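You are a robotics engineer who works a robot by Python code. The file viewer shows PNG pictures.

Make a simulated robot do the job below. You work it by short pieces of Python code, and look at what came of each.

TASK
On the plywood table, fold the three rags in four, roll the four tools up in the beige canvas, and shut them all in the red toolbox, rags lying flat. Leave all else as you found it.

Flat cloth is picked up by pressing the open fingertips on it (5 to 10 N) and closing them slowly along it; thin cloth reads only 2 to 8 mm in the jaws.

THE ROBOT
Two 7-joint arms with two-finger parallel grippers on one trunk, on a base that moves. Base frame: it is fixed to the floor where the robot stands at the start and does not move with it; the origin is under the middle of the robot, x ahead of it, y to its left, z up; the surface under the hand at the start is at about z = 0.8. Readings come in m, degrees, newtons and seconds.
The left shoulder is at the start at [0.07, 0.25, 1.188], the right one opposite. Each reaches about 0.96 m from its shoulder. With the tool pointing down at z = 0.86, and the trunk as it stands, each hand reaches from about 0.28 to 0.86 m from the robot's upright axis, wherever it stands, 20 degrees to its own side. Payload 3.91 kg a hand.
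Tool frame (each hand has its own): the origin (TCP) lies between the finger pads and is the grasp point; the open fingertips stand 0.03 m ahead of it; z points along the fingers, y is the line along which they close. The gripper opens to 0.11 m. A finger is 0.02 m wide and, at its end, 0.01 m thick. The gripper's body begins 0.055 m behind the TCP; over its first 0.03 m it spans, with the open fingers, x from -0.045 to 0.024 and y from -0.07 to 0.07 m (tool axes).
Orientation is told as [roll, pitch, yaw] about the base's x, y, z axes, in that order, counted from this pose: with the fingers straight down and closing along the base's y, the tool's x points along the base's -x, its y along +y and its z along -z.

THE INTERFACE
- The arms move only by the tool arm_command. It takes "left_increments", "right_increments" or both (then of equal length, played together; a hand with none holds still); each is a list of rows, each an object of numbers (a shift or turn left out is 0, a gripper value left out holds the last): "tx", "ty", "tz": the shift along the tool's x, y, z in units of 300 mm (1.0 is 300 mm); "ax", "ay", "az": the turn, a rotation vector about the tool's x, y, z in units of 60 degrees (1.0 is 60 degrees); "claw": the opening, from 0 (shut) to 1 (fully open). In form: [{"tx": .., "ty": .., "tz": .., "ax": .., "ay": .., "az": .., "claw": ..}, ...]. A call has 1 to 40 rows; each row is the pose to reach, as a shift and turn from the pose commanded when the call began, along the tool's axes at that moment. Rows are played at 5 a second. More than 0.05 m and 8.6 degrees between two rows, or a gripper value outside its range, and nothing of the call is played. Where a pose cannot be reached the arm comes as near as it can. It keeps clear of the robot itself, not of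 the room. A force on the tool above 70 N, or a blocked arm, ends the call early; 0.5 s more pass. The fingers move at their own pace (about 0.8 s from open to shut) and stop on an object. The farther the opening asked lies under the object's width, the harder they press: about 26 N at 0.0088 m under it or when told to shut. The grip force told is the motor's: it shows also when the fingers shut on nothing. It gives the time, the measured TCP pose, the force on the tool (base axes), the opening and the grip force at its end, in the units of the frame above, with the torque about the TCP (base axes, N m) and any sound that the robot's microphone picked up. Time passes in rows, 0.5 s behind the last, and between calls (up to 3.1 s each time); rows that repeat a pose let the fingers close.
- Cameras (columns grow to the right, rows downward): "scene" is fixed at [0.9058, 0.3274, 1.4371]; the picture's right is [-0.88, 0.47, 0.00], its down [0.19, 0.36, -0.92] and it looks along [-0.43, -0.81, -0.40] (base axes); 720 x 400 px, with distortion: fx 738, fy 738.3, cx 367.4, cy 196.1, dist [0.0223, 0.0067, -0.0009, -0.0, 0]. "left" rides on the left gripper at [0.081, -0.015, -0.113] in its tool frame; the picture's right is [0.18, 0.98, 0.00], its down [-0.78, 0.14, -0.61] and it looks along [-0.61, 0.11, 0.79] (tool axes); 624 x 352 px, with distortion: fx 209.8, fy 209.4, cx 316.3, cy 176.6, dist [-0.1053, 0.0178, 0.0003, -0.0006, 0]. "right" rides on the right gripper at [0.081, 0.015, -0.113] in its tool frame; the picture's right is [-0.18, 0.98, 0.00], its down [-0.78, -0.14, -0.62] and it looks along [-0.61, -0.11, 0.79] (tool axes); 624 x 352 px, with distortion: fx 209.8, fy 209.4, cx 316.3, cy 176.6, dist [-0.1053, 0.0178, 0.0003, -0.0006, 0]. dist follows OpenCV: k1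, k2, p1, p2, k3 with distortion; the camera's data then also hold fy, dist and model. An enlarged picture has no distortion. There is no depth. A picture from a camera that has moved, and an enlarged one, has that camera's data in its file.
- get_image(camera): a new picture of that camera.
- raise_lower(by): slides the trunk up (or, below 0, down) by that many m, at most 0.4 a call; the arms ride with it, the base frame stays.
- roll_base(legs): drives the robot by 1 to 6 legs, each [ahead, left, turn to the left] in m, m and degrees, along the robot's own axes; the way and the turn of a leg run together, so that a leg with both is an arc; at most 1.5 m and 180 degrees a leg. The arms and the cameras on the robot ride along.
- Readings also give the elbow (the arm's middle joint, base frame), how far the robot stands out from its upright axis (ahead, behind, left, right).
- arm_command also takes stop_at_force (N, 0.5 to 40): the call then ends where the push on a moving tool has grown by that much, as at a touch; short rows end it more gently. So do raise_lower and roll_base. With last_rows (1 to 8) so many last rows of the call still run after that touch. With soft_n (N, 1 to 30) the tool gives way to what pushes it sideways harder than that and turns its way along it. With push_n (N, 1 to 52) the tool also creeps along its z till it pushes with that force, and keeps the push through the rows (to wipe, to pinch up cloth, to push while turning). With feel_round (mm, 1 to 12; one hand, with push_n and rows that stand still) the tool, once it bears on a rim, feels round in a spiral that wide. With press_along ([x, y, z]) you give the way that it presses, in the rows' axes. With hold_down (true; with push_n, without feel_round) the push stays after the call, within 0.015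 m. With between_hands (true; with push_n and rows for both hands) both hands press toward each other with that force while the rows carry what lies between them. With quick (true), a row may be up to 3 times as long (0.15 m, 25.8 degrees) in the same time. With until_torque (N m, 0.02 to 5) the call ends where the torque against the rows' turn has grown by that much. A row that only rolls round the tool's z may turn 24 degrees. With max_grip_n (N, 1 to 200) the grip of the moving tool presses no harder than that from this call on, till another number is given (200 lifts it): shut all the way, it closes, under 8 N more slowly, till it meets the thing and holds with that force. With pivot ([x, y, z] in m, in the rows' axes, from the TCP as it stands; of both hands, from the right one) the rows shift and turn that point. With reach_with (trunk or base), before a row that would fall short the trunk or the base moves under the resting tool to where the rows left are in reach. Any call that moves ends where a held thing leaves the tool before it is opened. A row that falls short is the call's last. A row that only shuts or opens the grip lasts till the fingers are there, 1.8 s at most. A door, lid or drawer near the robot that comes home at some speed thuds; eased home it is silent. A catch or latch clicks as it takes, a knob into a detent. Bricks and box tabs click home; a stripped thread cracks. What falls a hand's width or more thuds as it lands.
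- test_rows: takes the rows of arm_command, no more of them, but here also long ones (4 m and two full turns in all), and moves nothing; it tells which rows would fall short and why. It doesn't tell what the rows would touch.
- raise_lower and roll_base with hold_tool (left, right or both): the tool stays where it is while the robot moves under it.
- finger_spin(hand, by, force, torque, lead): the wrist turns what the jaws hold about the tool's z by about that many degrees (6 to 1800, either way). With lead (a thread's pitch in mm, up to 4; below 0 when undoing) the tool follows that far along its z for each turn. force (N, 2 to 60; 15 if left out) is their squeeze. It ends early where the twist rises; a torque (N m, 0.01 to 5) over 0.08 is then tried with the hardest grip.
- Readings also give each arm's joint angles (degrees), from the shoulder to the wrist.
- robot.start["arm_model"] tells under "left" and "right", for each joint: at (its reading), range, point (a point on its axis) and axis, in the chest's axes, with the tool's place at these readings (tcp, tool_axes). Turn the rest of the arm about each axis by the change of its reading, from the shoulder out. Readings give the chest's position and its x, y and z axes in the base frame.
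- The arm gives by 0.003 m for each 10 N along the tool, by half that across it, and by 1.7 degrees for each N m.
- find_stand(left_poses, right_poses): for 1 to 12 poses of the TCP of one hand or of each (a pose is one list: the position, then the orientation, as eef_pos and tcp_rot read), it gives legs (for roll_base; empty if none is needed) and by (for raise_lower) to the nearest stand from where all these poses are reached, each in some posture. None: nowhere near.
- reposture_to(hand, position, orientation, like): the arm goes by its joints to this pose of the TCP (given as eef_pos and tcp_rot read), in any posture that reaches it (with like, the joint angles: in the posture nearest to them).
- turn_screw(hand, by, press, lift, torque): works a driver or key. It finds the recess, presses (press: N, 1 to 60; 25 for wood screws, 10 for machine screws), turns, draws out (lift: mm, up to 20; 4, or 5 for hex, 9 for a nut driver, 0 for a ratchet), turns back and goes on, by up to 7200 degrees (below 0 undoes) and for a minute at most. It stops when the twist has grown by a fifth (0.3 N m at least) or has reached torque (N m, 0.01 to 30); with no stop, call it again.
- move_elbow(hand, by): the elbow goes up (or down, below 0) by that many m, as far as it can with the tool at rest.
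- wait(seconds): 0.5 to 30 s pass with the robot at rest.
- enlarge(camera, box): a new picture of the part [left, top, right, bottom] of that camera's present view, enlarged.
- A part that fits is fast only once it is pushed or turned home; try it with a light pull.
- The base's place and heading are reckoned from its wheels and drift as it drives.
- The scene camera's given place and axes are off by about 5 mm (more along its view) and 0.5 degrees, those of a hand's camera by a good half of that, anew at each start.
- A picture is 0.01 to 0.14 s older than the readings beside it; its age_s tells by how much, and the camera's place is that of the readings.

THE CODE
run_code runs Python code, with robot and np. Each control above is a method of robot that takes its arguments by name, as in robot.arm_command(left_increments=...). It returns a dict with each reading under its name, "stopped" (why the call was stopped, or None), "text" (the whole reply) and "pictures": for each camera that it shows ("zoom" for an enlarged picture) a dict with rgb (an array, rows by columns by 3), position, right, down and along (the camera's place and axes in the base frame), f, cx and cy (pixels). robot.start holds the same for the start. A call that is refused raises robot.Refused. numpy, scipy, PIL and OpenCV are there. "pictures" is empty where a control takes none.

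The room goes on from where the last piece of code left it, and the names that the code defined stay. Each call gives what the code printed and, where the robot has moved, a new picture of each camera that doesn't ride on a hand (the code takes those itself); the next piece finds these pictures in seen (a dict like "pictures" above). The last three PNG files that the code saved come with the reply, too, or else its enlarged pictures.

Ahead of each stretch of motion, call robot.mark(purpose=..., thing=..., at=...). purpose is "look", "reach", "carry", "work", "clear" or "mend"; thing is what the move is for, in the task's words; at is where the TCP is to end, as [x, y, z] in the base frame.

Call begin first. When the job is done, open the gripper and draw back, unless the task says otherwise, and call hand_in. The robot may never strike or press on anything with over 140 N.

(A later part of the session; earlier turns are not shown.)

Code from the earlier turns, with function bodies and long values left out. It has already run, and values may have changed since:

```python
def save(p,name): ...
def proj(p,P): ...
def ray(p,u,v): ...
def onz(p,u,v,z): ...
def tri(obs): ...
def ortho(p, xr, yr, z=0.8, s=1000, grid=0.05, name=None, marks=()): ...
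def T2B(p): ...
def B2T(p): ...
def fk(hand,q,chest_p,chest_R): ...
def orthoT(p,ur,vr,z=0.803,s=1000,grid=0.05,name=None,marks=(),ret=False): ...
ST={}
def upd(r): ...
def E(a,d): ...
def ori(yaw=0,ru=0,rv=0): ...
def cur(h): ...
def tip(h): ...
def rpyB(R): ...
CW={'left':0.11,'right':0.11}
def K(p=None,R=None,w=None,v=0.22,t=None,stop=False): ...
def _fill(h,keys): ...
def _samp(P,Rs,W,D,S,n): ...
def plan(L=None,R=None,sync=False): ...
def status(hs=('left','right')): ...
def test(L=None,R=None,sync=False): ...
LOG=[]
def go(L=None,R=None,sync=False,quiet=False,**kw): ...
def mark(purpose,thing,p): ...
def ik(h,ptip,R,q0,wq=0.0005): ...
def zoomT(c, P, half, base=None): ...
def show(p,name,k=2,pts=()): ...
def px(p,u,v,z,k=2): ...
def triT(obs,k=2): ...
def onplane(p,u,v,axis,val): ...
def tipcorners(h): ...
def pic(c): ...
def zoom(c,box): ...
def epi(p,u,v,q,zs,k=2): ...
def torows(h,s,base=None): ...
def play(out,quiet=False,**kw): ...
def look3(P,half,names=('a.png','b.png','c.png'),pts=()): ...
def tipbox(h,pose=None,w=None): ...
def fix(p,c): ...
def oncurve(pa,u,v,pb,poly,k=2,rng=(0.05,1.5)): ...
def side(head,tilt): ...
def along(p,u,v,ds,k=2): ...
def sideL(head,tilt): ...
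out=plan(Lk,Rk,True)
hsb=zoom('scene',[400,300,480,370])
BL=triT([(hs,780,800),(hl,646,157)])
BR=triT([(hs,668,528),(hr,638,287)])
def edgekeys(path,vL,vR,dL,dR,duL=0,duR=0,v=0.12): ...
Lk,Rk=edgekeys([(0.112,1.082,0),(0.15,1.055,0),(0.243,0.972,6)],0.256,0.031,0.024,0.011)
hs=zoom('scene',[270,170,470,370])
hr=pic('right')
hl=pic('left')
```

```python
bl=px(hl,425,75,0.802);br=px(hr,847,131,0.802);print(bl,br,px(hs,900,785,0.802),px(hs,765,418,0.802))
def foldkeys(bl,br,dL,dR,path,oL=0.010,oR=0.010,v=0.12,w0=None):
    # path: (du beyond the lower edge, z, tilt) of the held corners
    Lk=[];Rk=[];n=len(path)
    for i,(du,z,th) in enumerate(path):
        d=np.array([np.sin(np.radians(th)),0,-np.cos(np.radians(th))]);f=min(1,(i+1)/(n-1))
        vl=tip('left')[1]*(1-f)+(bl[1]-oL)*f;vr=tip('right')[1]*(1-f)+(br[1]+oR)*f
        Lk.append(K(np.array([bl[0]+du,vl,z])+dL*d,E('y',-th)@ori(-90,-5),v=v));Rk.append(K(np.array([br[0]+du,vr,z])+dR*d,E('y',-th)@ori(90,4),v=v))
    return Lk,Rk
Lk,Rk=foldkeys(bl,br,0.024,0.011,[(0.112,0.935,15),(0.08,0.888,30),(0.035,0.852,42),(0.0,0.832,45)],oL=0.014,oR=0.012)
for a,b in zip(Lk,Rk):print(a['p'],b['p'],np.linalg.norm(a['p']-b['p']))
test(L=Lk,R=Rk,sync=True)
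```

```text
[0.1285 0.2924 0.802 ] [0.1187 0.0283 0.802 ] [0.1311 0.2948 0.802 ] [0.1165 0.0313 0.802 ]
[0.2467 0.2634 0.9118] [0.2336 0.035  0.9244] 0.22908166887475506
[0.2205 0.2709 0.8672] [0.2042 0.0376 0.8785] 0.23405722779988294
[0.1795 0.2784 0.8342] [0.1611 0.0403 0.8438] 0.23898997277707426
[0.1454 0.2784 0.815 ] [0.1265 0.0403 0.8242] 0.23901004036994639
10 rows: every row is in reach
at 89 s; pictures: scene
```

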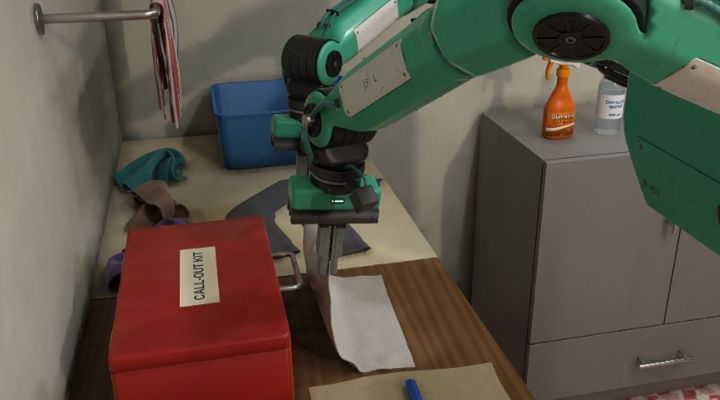

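```python
Lk,Rk=foldkeys(bl,br,0.024,0.011,[(0.112,0.935,15),(0.08,0.888,30),(0.038,0.852,42),(0.007,0.832,45)],oL=0.020,oR=0.017)
Rk[-1]['p']=Rk[-1]['p']+[-0.002,0,-0.008];Rk[-2]['p']=Rk[-2]['p']+[0,0,-0.004]
mark('work','grey rag, first fold',Lk[-1]['p'])
go(L=Lk,R=Rk,sync=True)
hs=zoom('scene',[270,240,470,390]);show(hs,'a.png')
hr=zoom('right',[170,40,450,200]);show(hr,'b.png');hl=zoom('left',[200,40,480,200]);show(hl,'c.png')
```

```text
t 91.6 rows 10
left tip [0.1529 0.2726 0.8157] z [ 0.71 -0.08 -0.7 ] x [ 0.06  1.   -0.06] w 0.002 g 26.2 F [ 0.9 -1.  -0.3] q [95.2, -4.6, -129.7, 112.3, 35.7, -77.1, 47.5]
right tip [0.1313 0.0452 0.8165] z [ 0.71  0.08 -0.7 ] x [ 0.05 -1.   -0.05] w 0.0018 g 25.9 F [-0.2 -0.7  0.4] q [80.0, 71.3, -123.3, 134.2, 2.3, -55.1, 8.8]
at 92 s; pictures: scene, a.png, b.png, c.png
```

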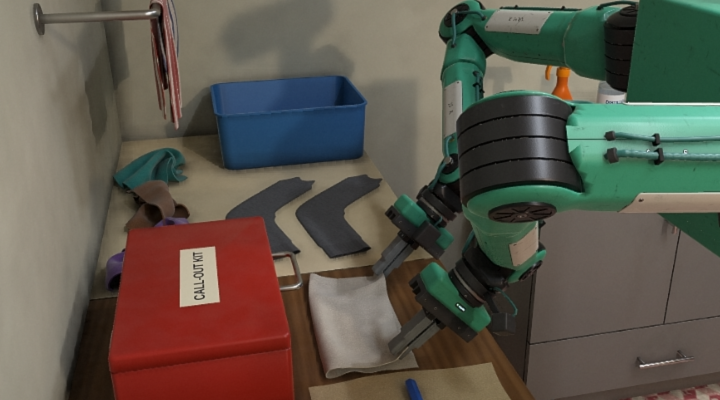

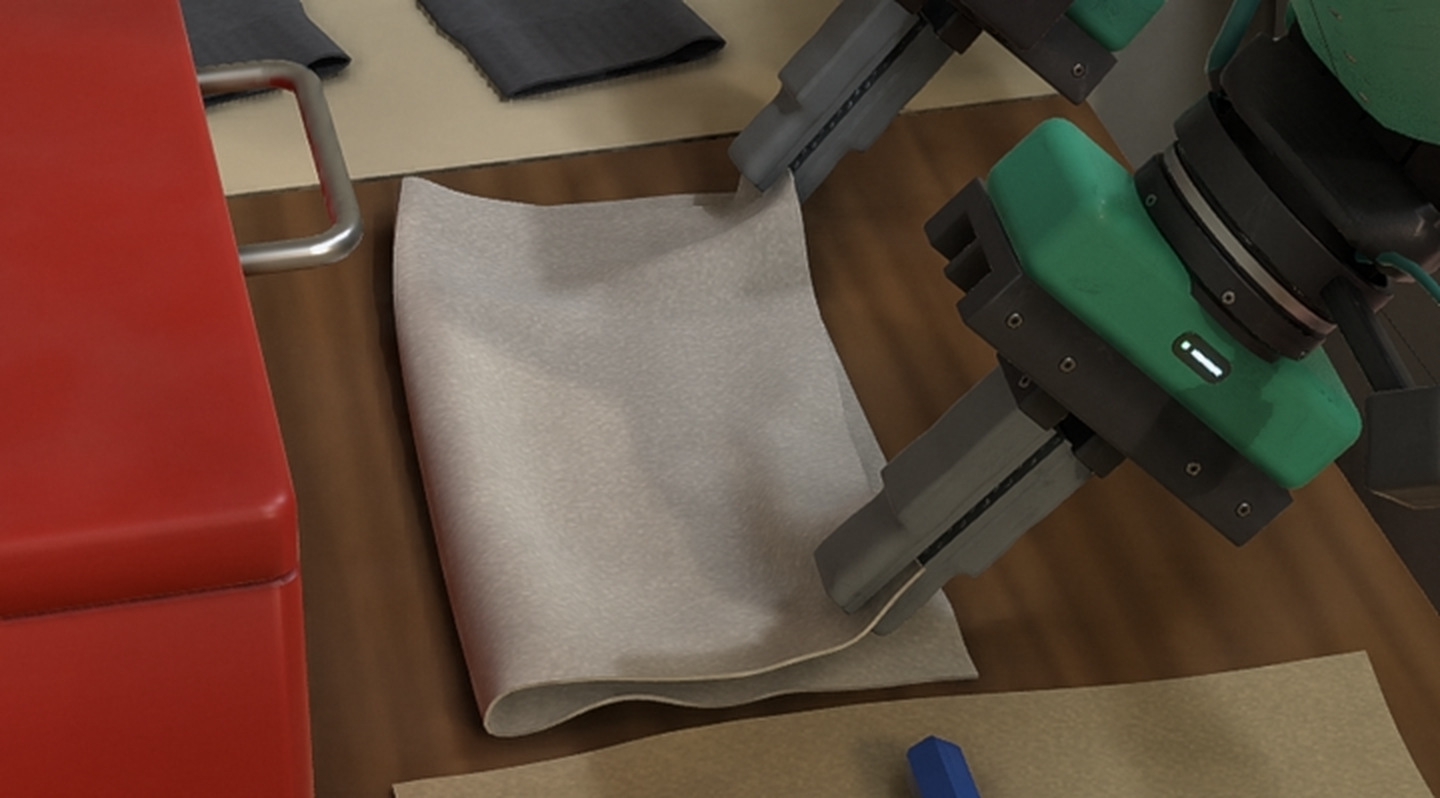

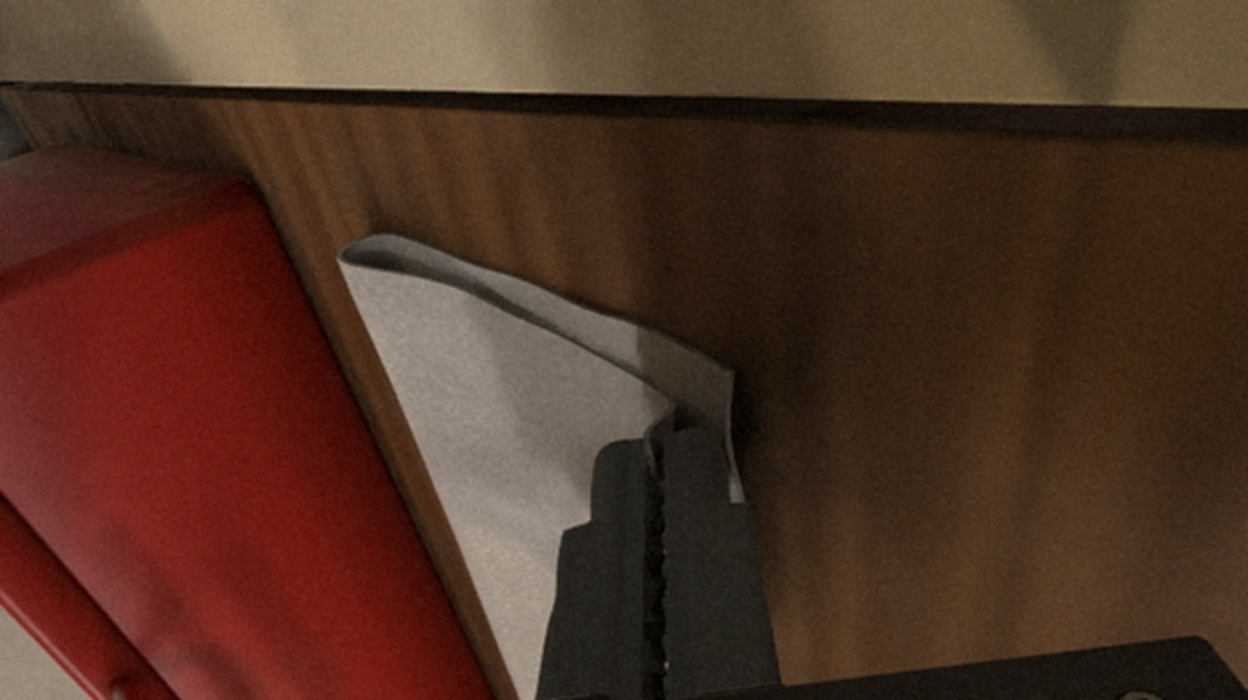

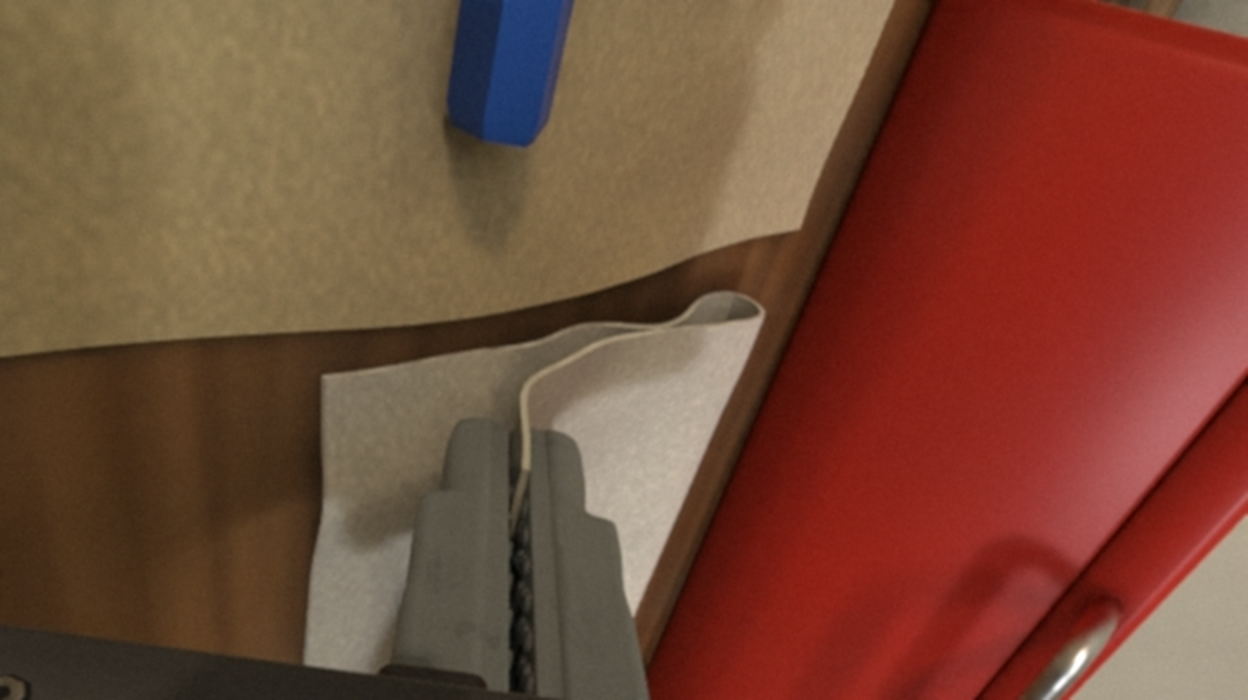

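```python
tl,tr=tip('left'),tip('right')
mark('clear','grey rag',[0.18,0.04,0.87])
Lk=[K(w=0.014,t=0.4,stop=True),K(tl+[-0.035,0,0.012],v=0.08),K(tl+[-0.05,0.04,0.09],E('y',-25)@ori(-85,-5)),K([0.33,0.66,0.96],ori(-30),w=0.04)]
Rk=[K(w=0.014,t=0.4,stop=True),K(tr+[-0.035,0,0.012],v=0.08),K(tr+[-0.03,0,0.07],E('y',-25)@ori(70,4)),K([0.17,0.04,0.88],ori(0),w=0.04)]
test(L=Lk,R=Rk,sync=True)
go(L=Lk,R=Rk,sync=True)
hs=zoom('scene',[270,240,470,390]);show(hs,'a.png')
hr=pic('right');orthoT([hr,zoomT('right',[0.19,0.16,0.805],0.15,hr)],(0.05,0.32),(-0.05,0.35),s=3000,z=0.804,name='b.png')
hl=pic('left');zb1=zoomT('left',[0.45,0.67,0.82],0.11,hl);show(zb1,'c.png')
```

```text
22 rows: every row is in reach
t 97.4 rows 22
left tip [0.3317 0.6605 0.9595] z [ 0. -0. -1.] x [-0.87  0.5  -0.  ] w 0.039 g 0.1 F [-0.2  0.  -0.1] q [105.8, 42.6, -116.1, 82.0, 103.9, -76.5, 5.4]
right tip [0.1701 0.04   0.8794] z [-0.01 -0.   -1.  ] x [-1.    0.    0.01] w 0.0387 g 0.1 F [-0.6 -0.4  0. ] q [93.7, 59.1, -108.0, 112.7, 85.9, -75.8, 53.5]
at 97 s; pictures: scene, a.png, b.png, c.png
```

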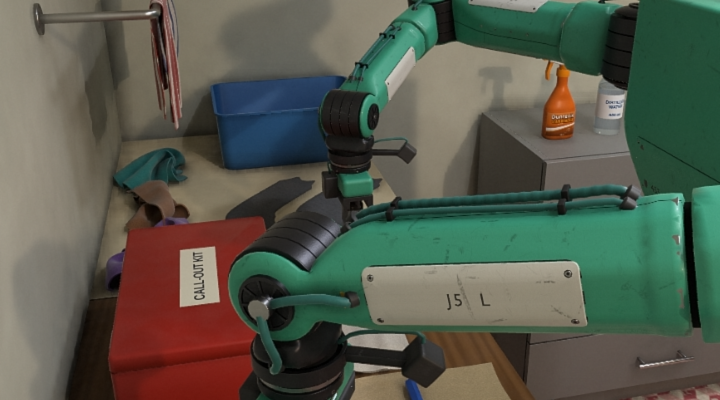

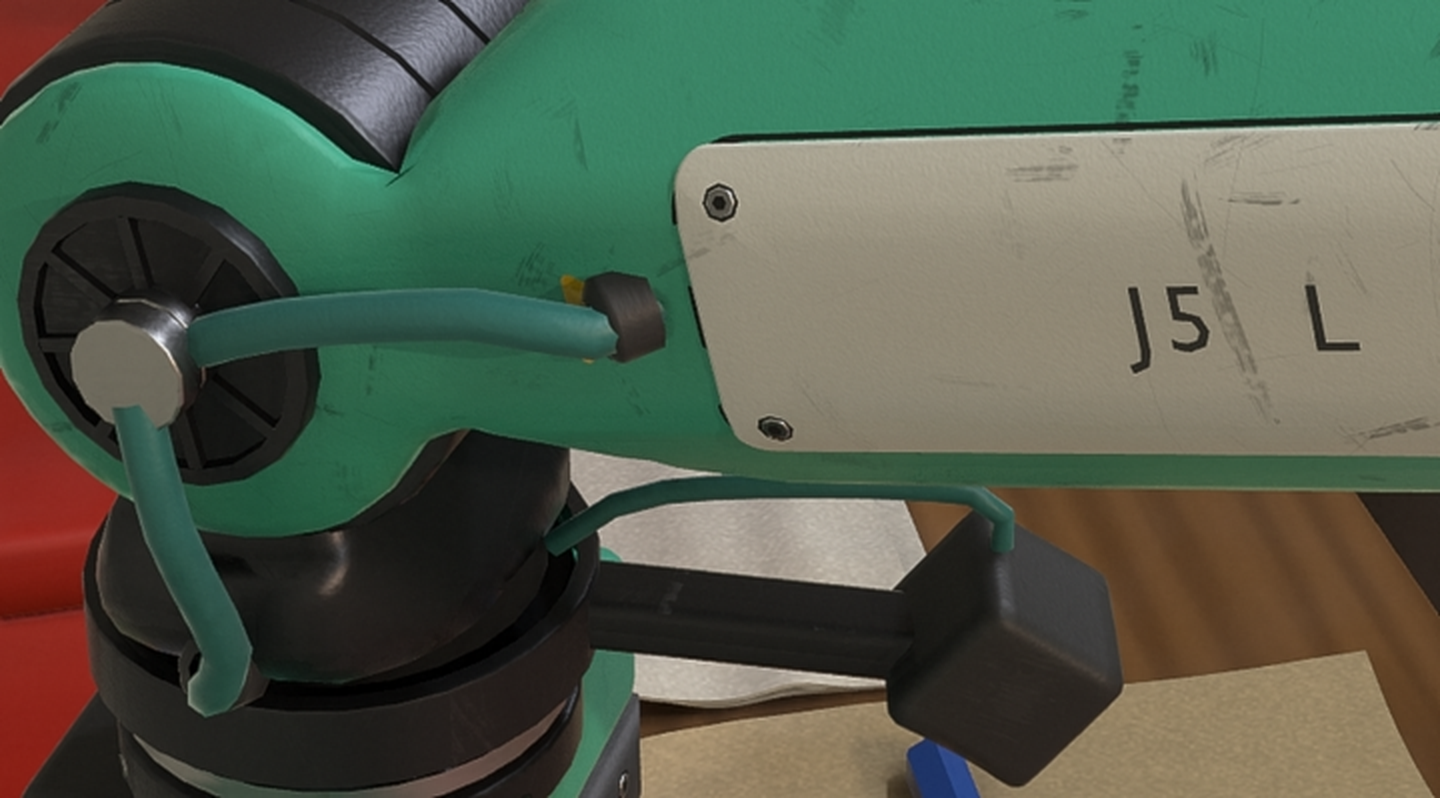

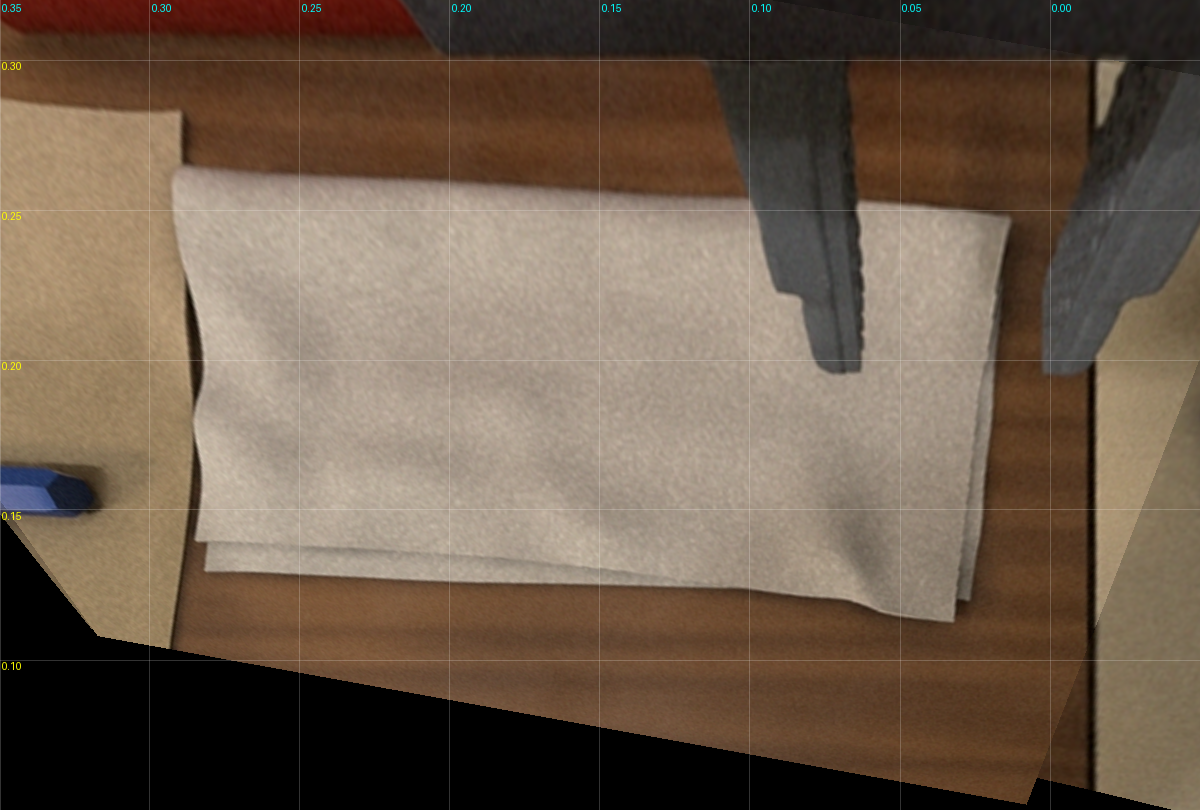

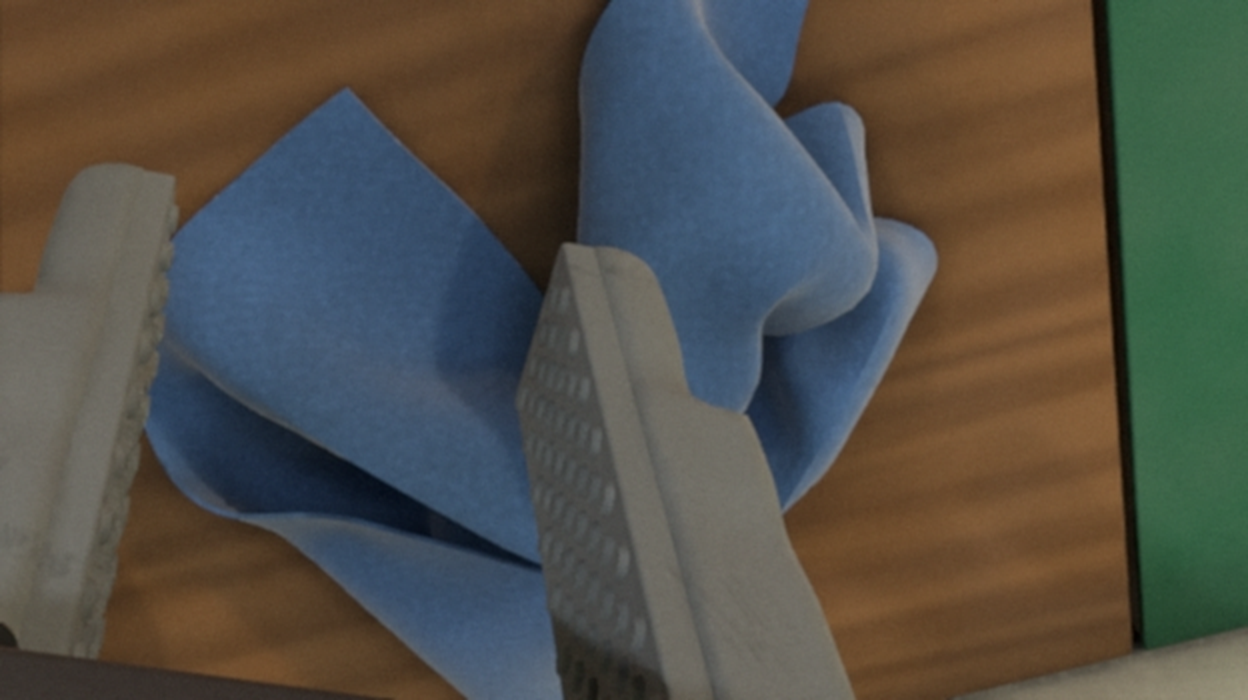

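```python
def pinch(h,p,R,w,push=6,zt=0.8015,via=None,step=0.007):
    kw=lambda k:{('L' if h=='left' else 'R'):k}
    go(**kw((via or [])+[K([p[0],p[1],zt+0.011],R,w=w,v=0.14)]),quiet=True)
    r=go(**kw([K([p[0],p[1],zt-0.007],t=0.8)]),stop_at_force=2.5,quiet=True);print('touch',tip(h))
    ws=[w,w]+list(np.arange(w-step,0.0119,-step))+[0,0]
    ws[0]=ws[1]=CW[h]
    r=upd(robot.arm_command(**{h+'_increments':[dict(claw=float(x/0.11)) for x in ws[1:]]},push_n=push));LOG.append(r['text']);CW[h]=0.0
    print('t',ST['time'],r['stopped']);status([h])
mark('reach','grey rag, right end',[0.186,0.031,0.802])
pinch('right',[0.186,0.031],ori(0,3),0.034,zt=0.803)
hr=zoom('right',[230,90,430,200]);show(hr,'a.png')
```

```text
STOPPED: stopped in row 4 (right hand): the force on the tool changed by as much as was asked; the commanded pose now lies on the row's line, as far along as t
touch [0.1859 0.0312 0.8016]
t 103.5 None
right tip [0.1866 0.032  0.8022] z [ 0.    0.06 -1.  ] x [-1. -0. -0.] w 0.0027 g 25.8 F [-0.2  0.5  4.4] q [85.8, 57.5, -109.7, 105.4, 83.3, -65.7, 48.7]
at 104 s; pictures: scene, a.png
```

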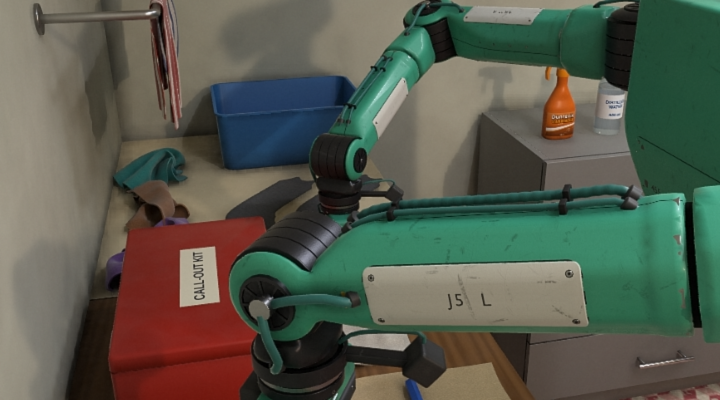

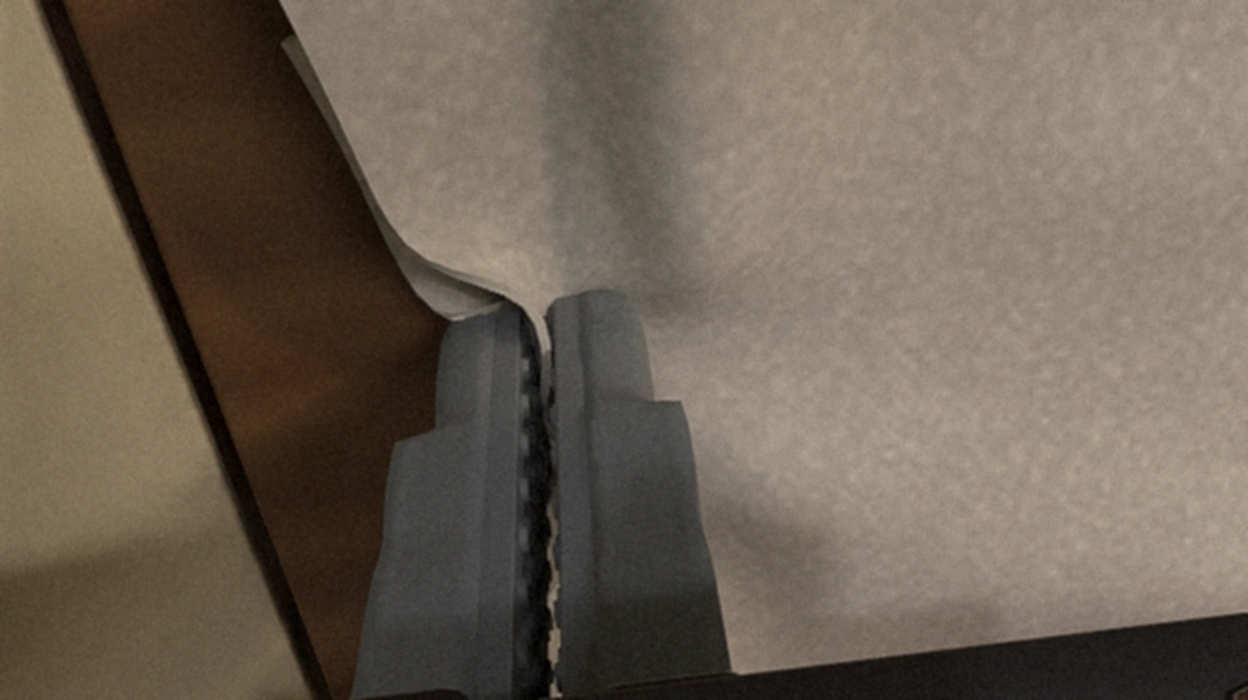

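```python
mark('work','grey rag, second fold',[0.19,0.26,0.82])
go(R=[K([0.1866,0.034,0.815],t=0.4),K([0.187,0.052,0.855],ori(0,0),v=0.1)])
hr=zoom('right',[210,40,450,200]);show(hr,'a.png')
hl=zoomT('left',[0.19,0.1,0.83],0.12);show(hl,'b.png')
```

```text
t 105.1 rows 5
right tip [0.1863 0.0512 0.8528] z [-0. -0. -1.] x [-1. -0.  0.] w 0.0025 g 26.1 F [-0.4 -0.1 -0.1] q [90.2, 55.8, -107.4, 109.0, 84.2, -73.7, 53.5]
at 105 s; pictures: scene, a.png, b.png
```

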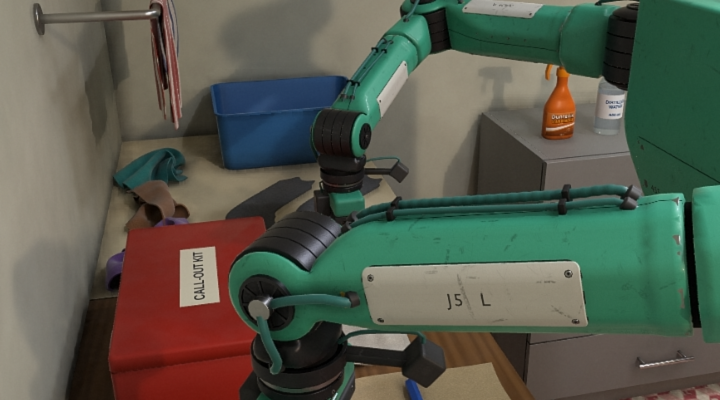

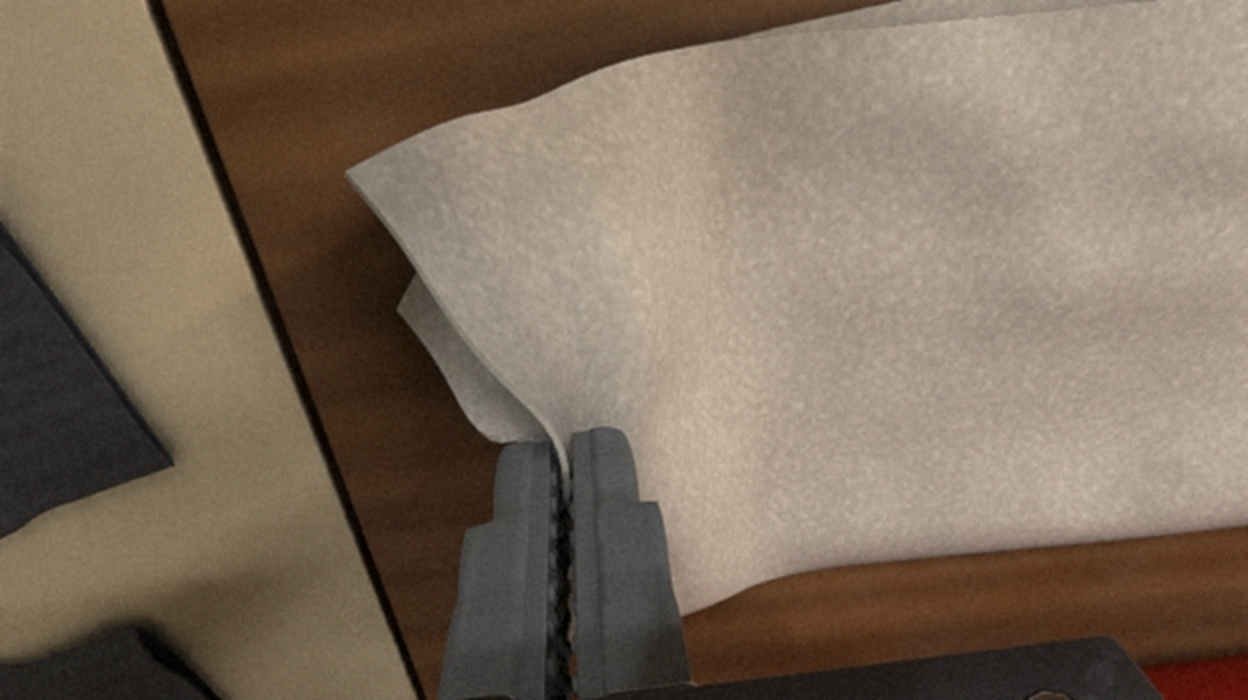

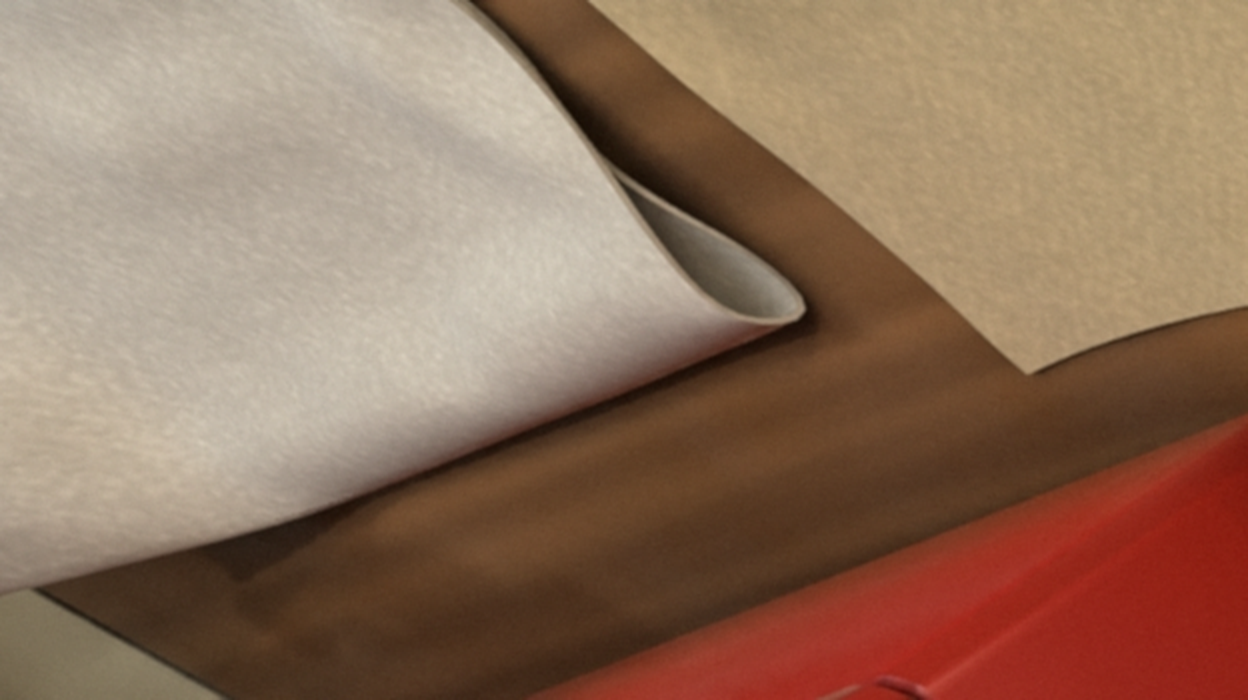

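```python
mark('mend','grey rag, both layers of the right end',[0.184,0.036,0.803])
go(R=[K([0.186,0.036,0.818],v=0.1,stop=True),K([0.185,0.036,0.823],w=0.03,t=0.6)])
hr=pic('right');z=zoom('right',[210,60,450,200]);show(z,'a.png')
orthoT([hr,z],(0.08,0.3),(-0.05,0.3),s=3000,z=0.804,name='b.png',grid=0.025)
```

```text
t 106.8 rows 6
right tip [0.1856 0.0357 0.8229] z [ 0. -0. -1.] x [-1. -0. -0.] w 0.0295 g 0.1 F [-0.2 -0.4  0.1] q [88.3, 56.6, -109.6, 107.4, 82.2, -70.3, 51.8]
at 107 s; pictures: scene, a.png, b.png
```

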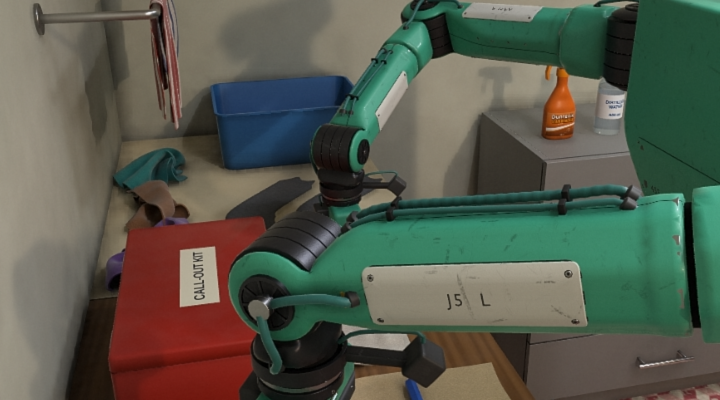

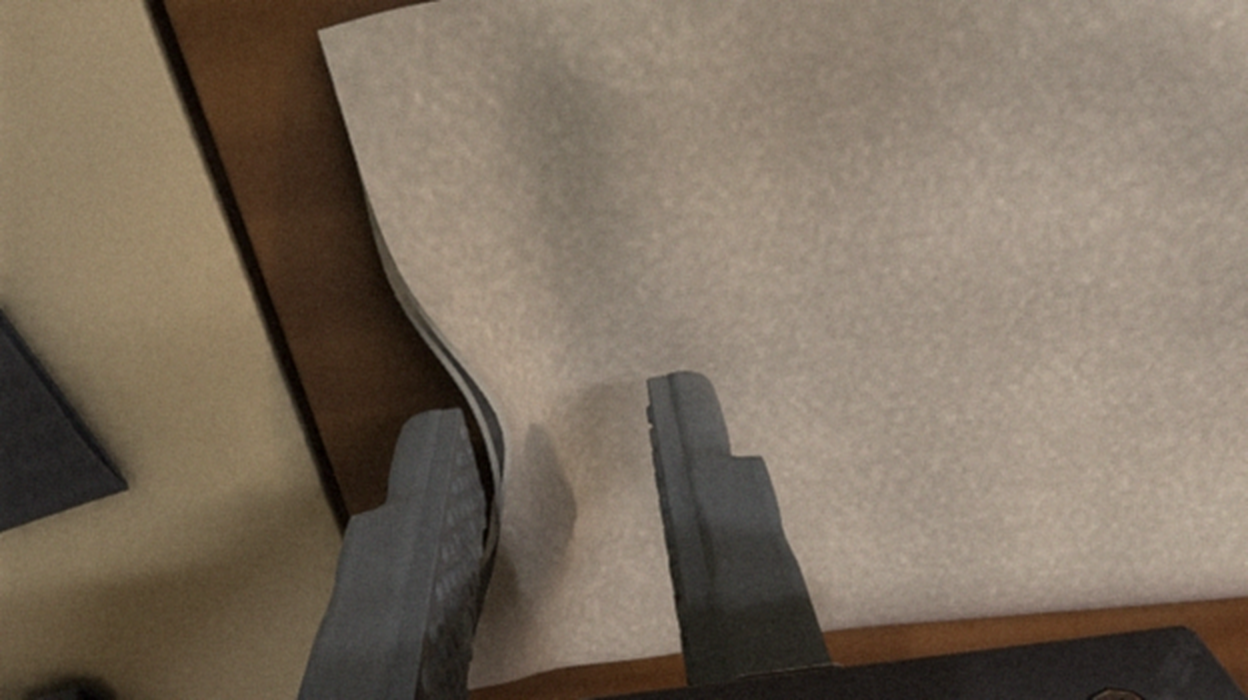

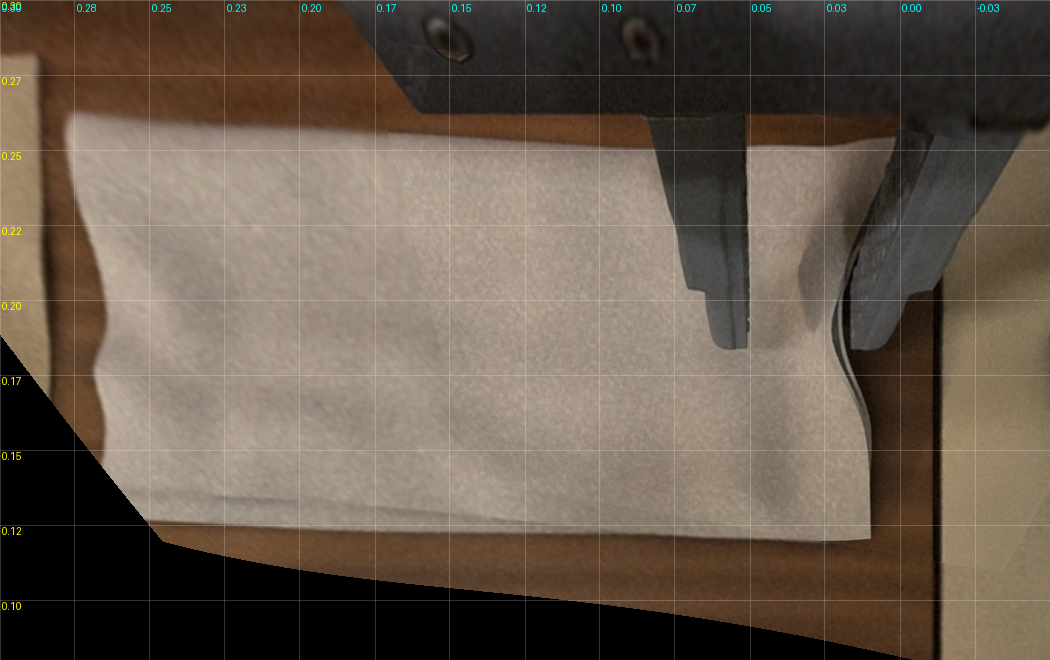

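```python
pinch('right',[0.187,0.033],ori(0,2),0.036,zt=0.803,push=5)
hr=zoom('right',[250,110,410,200]);show(hr,'a.png')
```

```text
STOPPED: stopped in row 4 (right hand): the force on the tool changed by as much as was asked; the commanded pose now lies on the row's line, as far along as t
touch [0.1863 0.0336 0.8014]
t 111.5 None
right tip [0.1871 0.034  0.8016] z [ 0.    0.04 -1.  ] x [-1. -0. -0.] w 0.0032 g 25.8 F [-0.5  0.6  4.5] q [85.3, 57.1, -109.0, 105.6, 82.2, -66.7, 49.6]
at 112 s; pictures: scene, a.png
```

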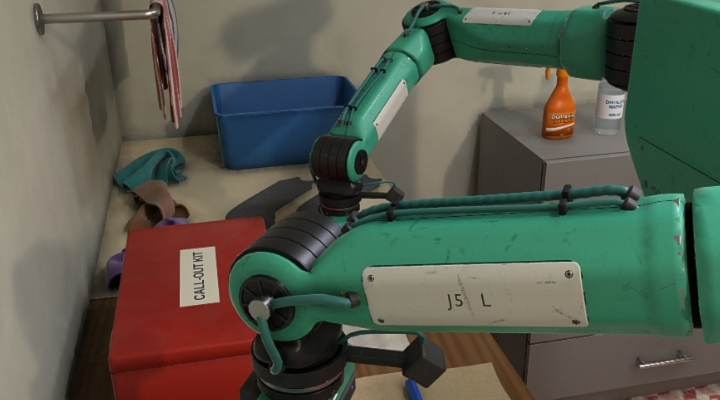

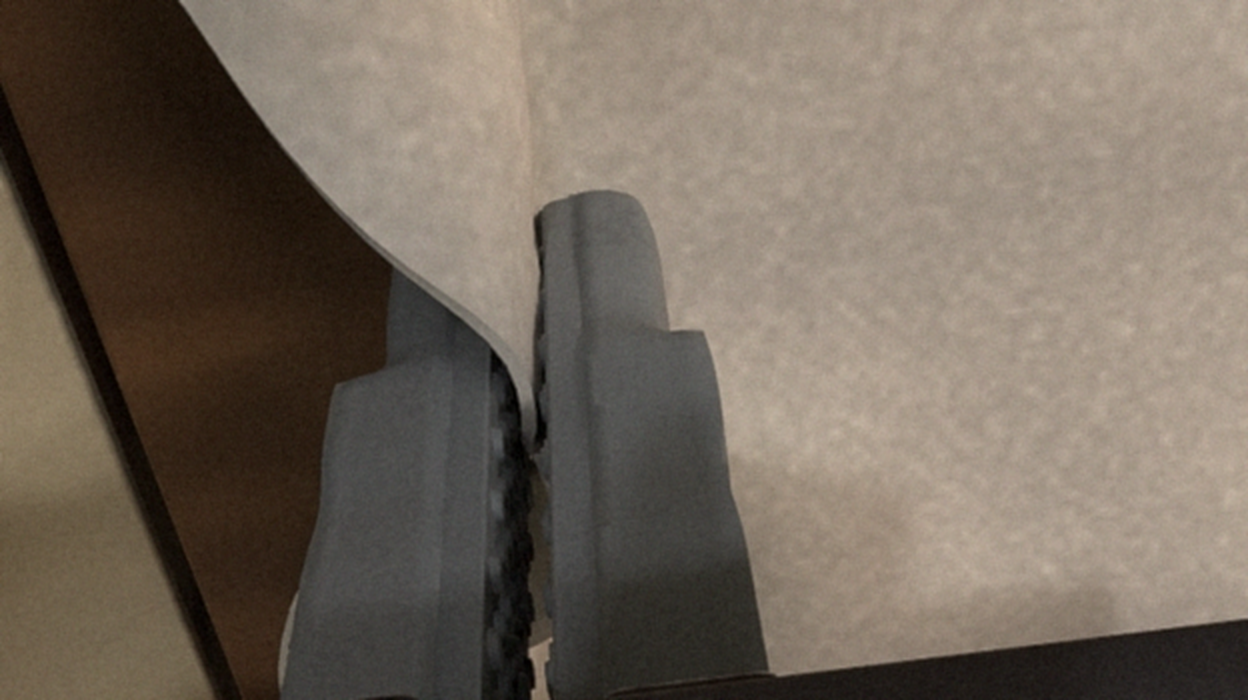

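```python
Rk=[K([0.188,0.04,0.825],t=0.5),K([0.189,0.075,0.872],ori(0,-2),v=0.1),K([0.190,0.13,0.888],ori(0,-15),v=0.1),K([0.191,0.18,0.866],ori(0,-33),v=0.1)]
test(R=Rk+[K([0.192,0.215,0.82],ori(0,-45))])
mark('work','grey rag, second fold',[0.192,0.215,0.82])
go(R=Rk)
hr=pic('right');show(hr,'a.png')
hl=zoomT('left',[0.19,0.2,0.83],0.1);show(hl,'b.png')
```

```text
16 rows: every row is in reach
t 114.9 rows 14
right tip [0.1911 0.1802 0.8628] z [-0.01 -0.55 -0.83] x [-1.    0.    0.01] w 0.0032 g 25.7 F [-0.  -1.   0.1] q [93.1, 20.9, -114.0, 99.8, 82.4, -99.7, 78.9]
at 115 s; pictures: scene, a.png, b.png
```

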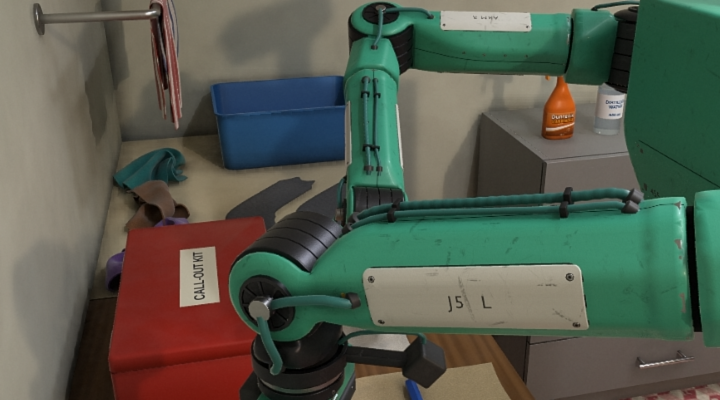

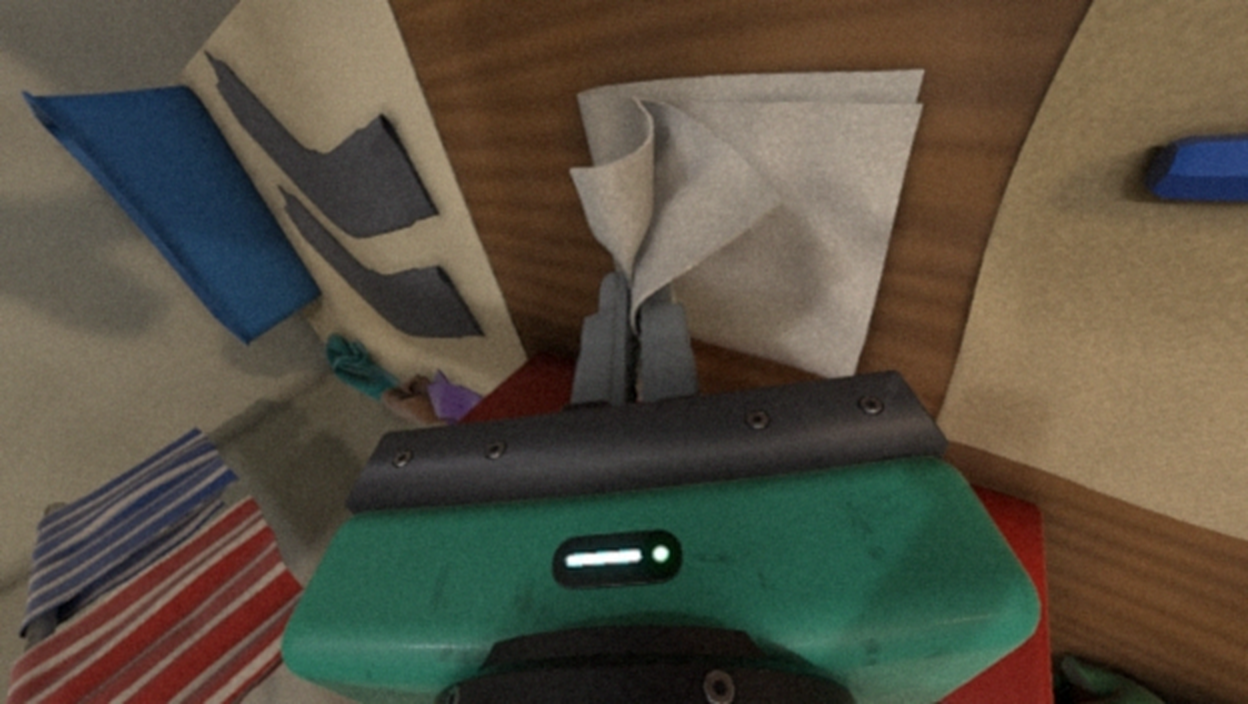

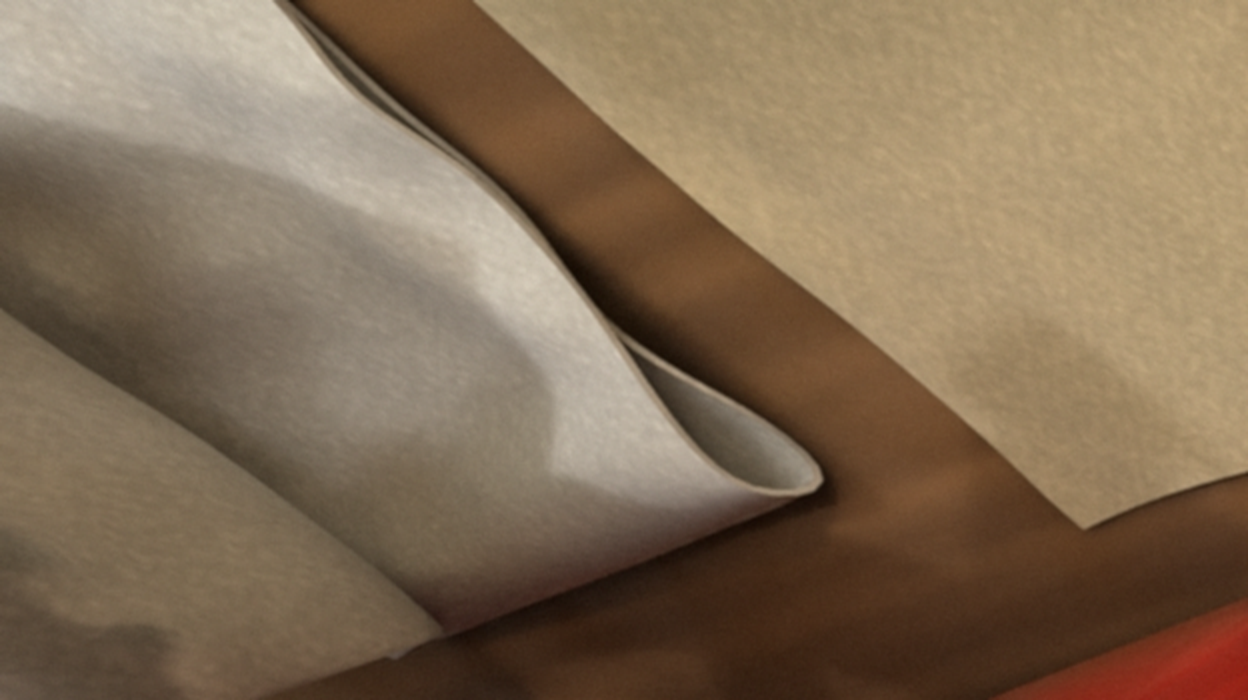

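```python
print(px(hr,923,70,0.802),px(hr,922,104,0.804),px(hr,858,374,0.81),px(hr,580,95,0.81))
z=zoom('right',[260,30,420,190]);show(z,'a.png')
z2_=zoomT('left',[0.17,0.16,0.85],0.12,pic('left'));show(z2_,'b.png');show(pic('left'),'c.png')
```

```text
[0.1277 0.2618 0.802 ] [0.1375 0.2631 0.804 ] [0.2508 0.2578 0.81  ] [0.1237 0.1265 0.81  ]
at 115 s; pictures: a.png, b.png, c.png
```

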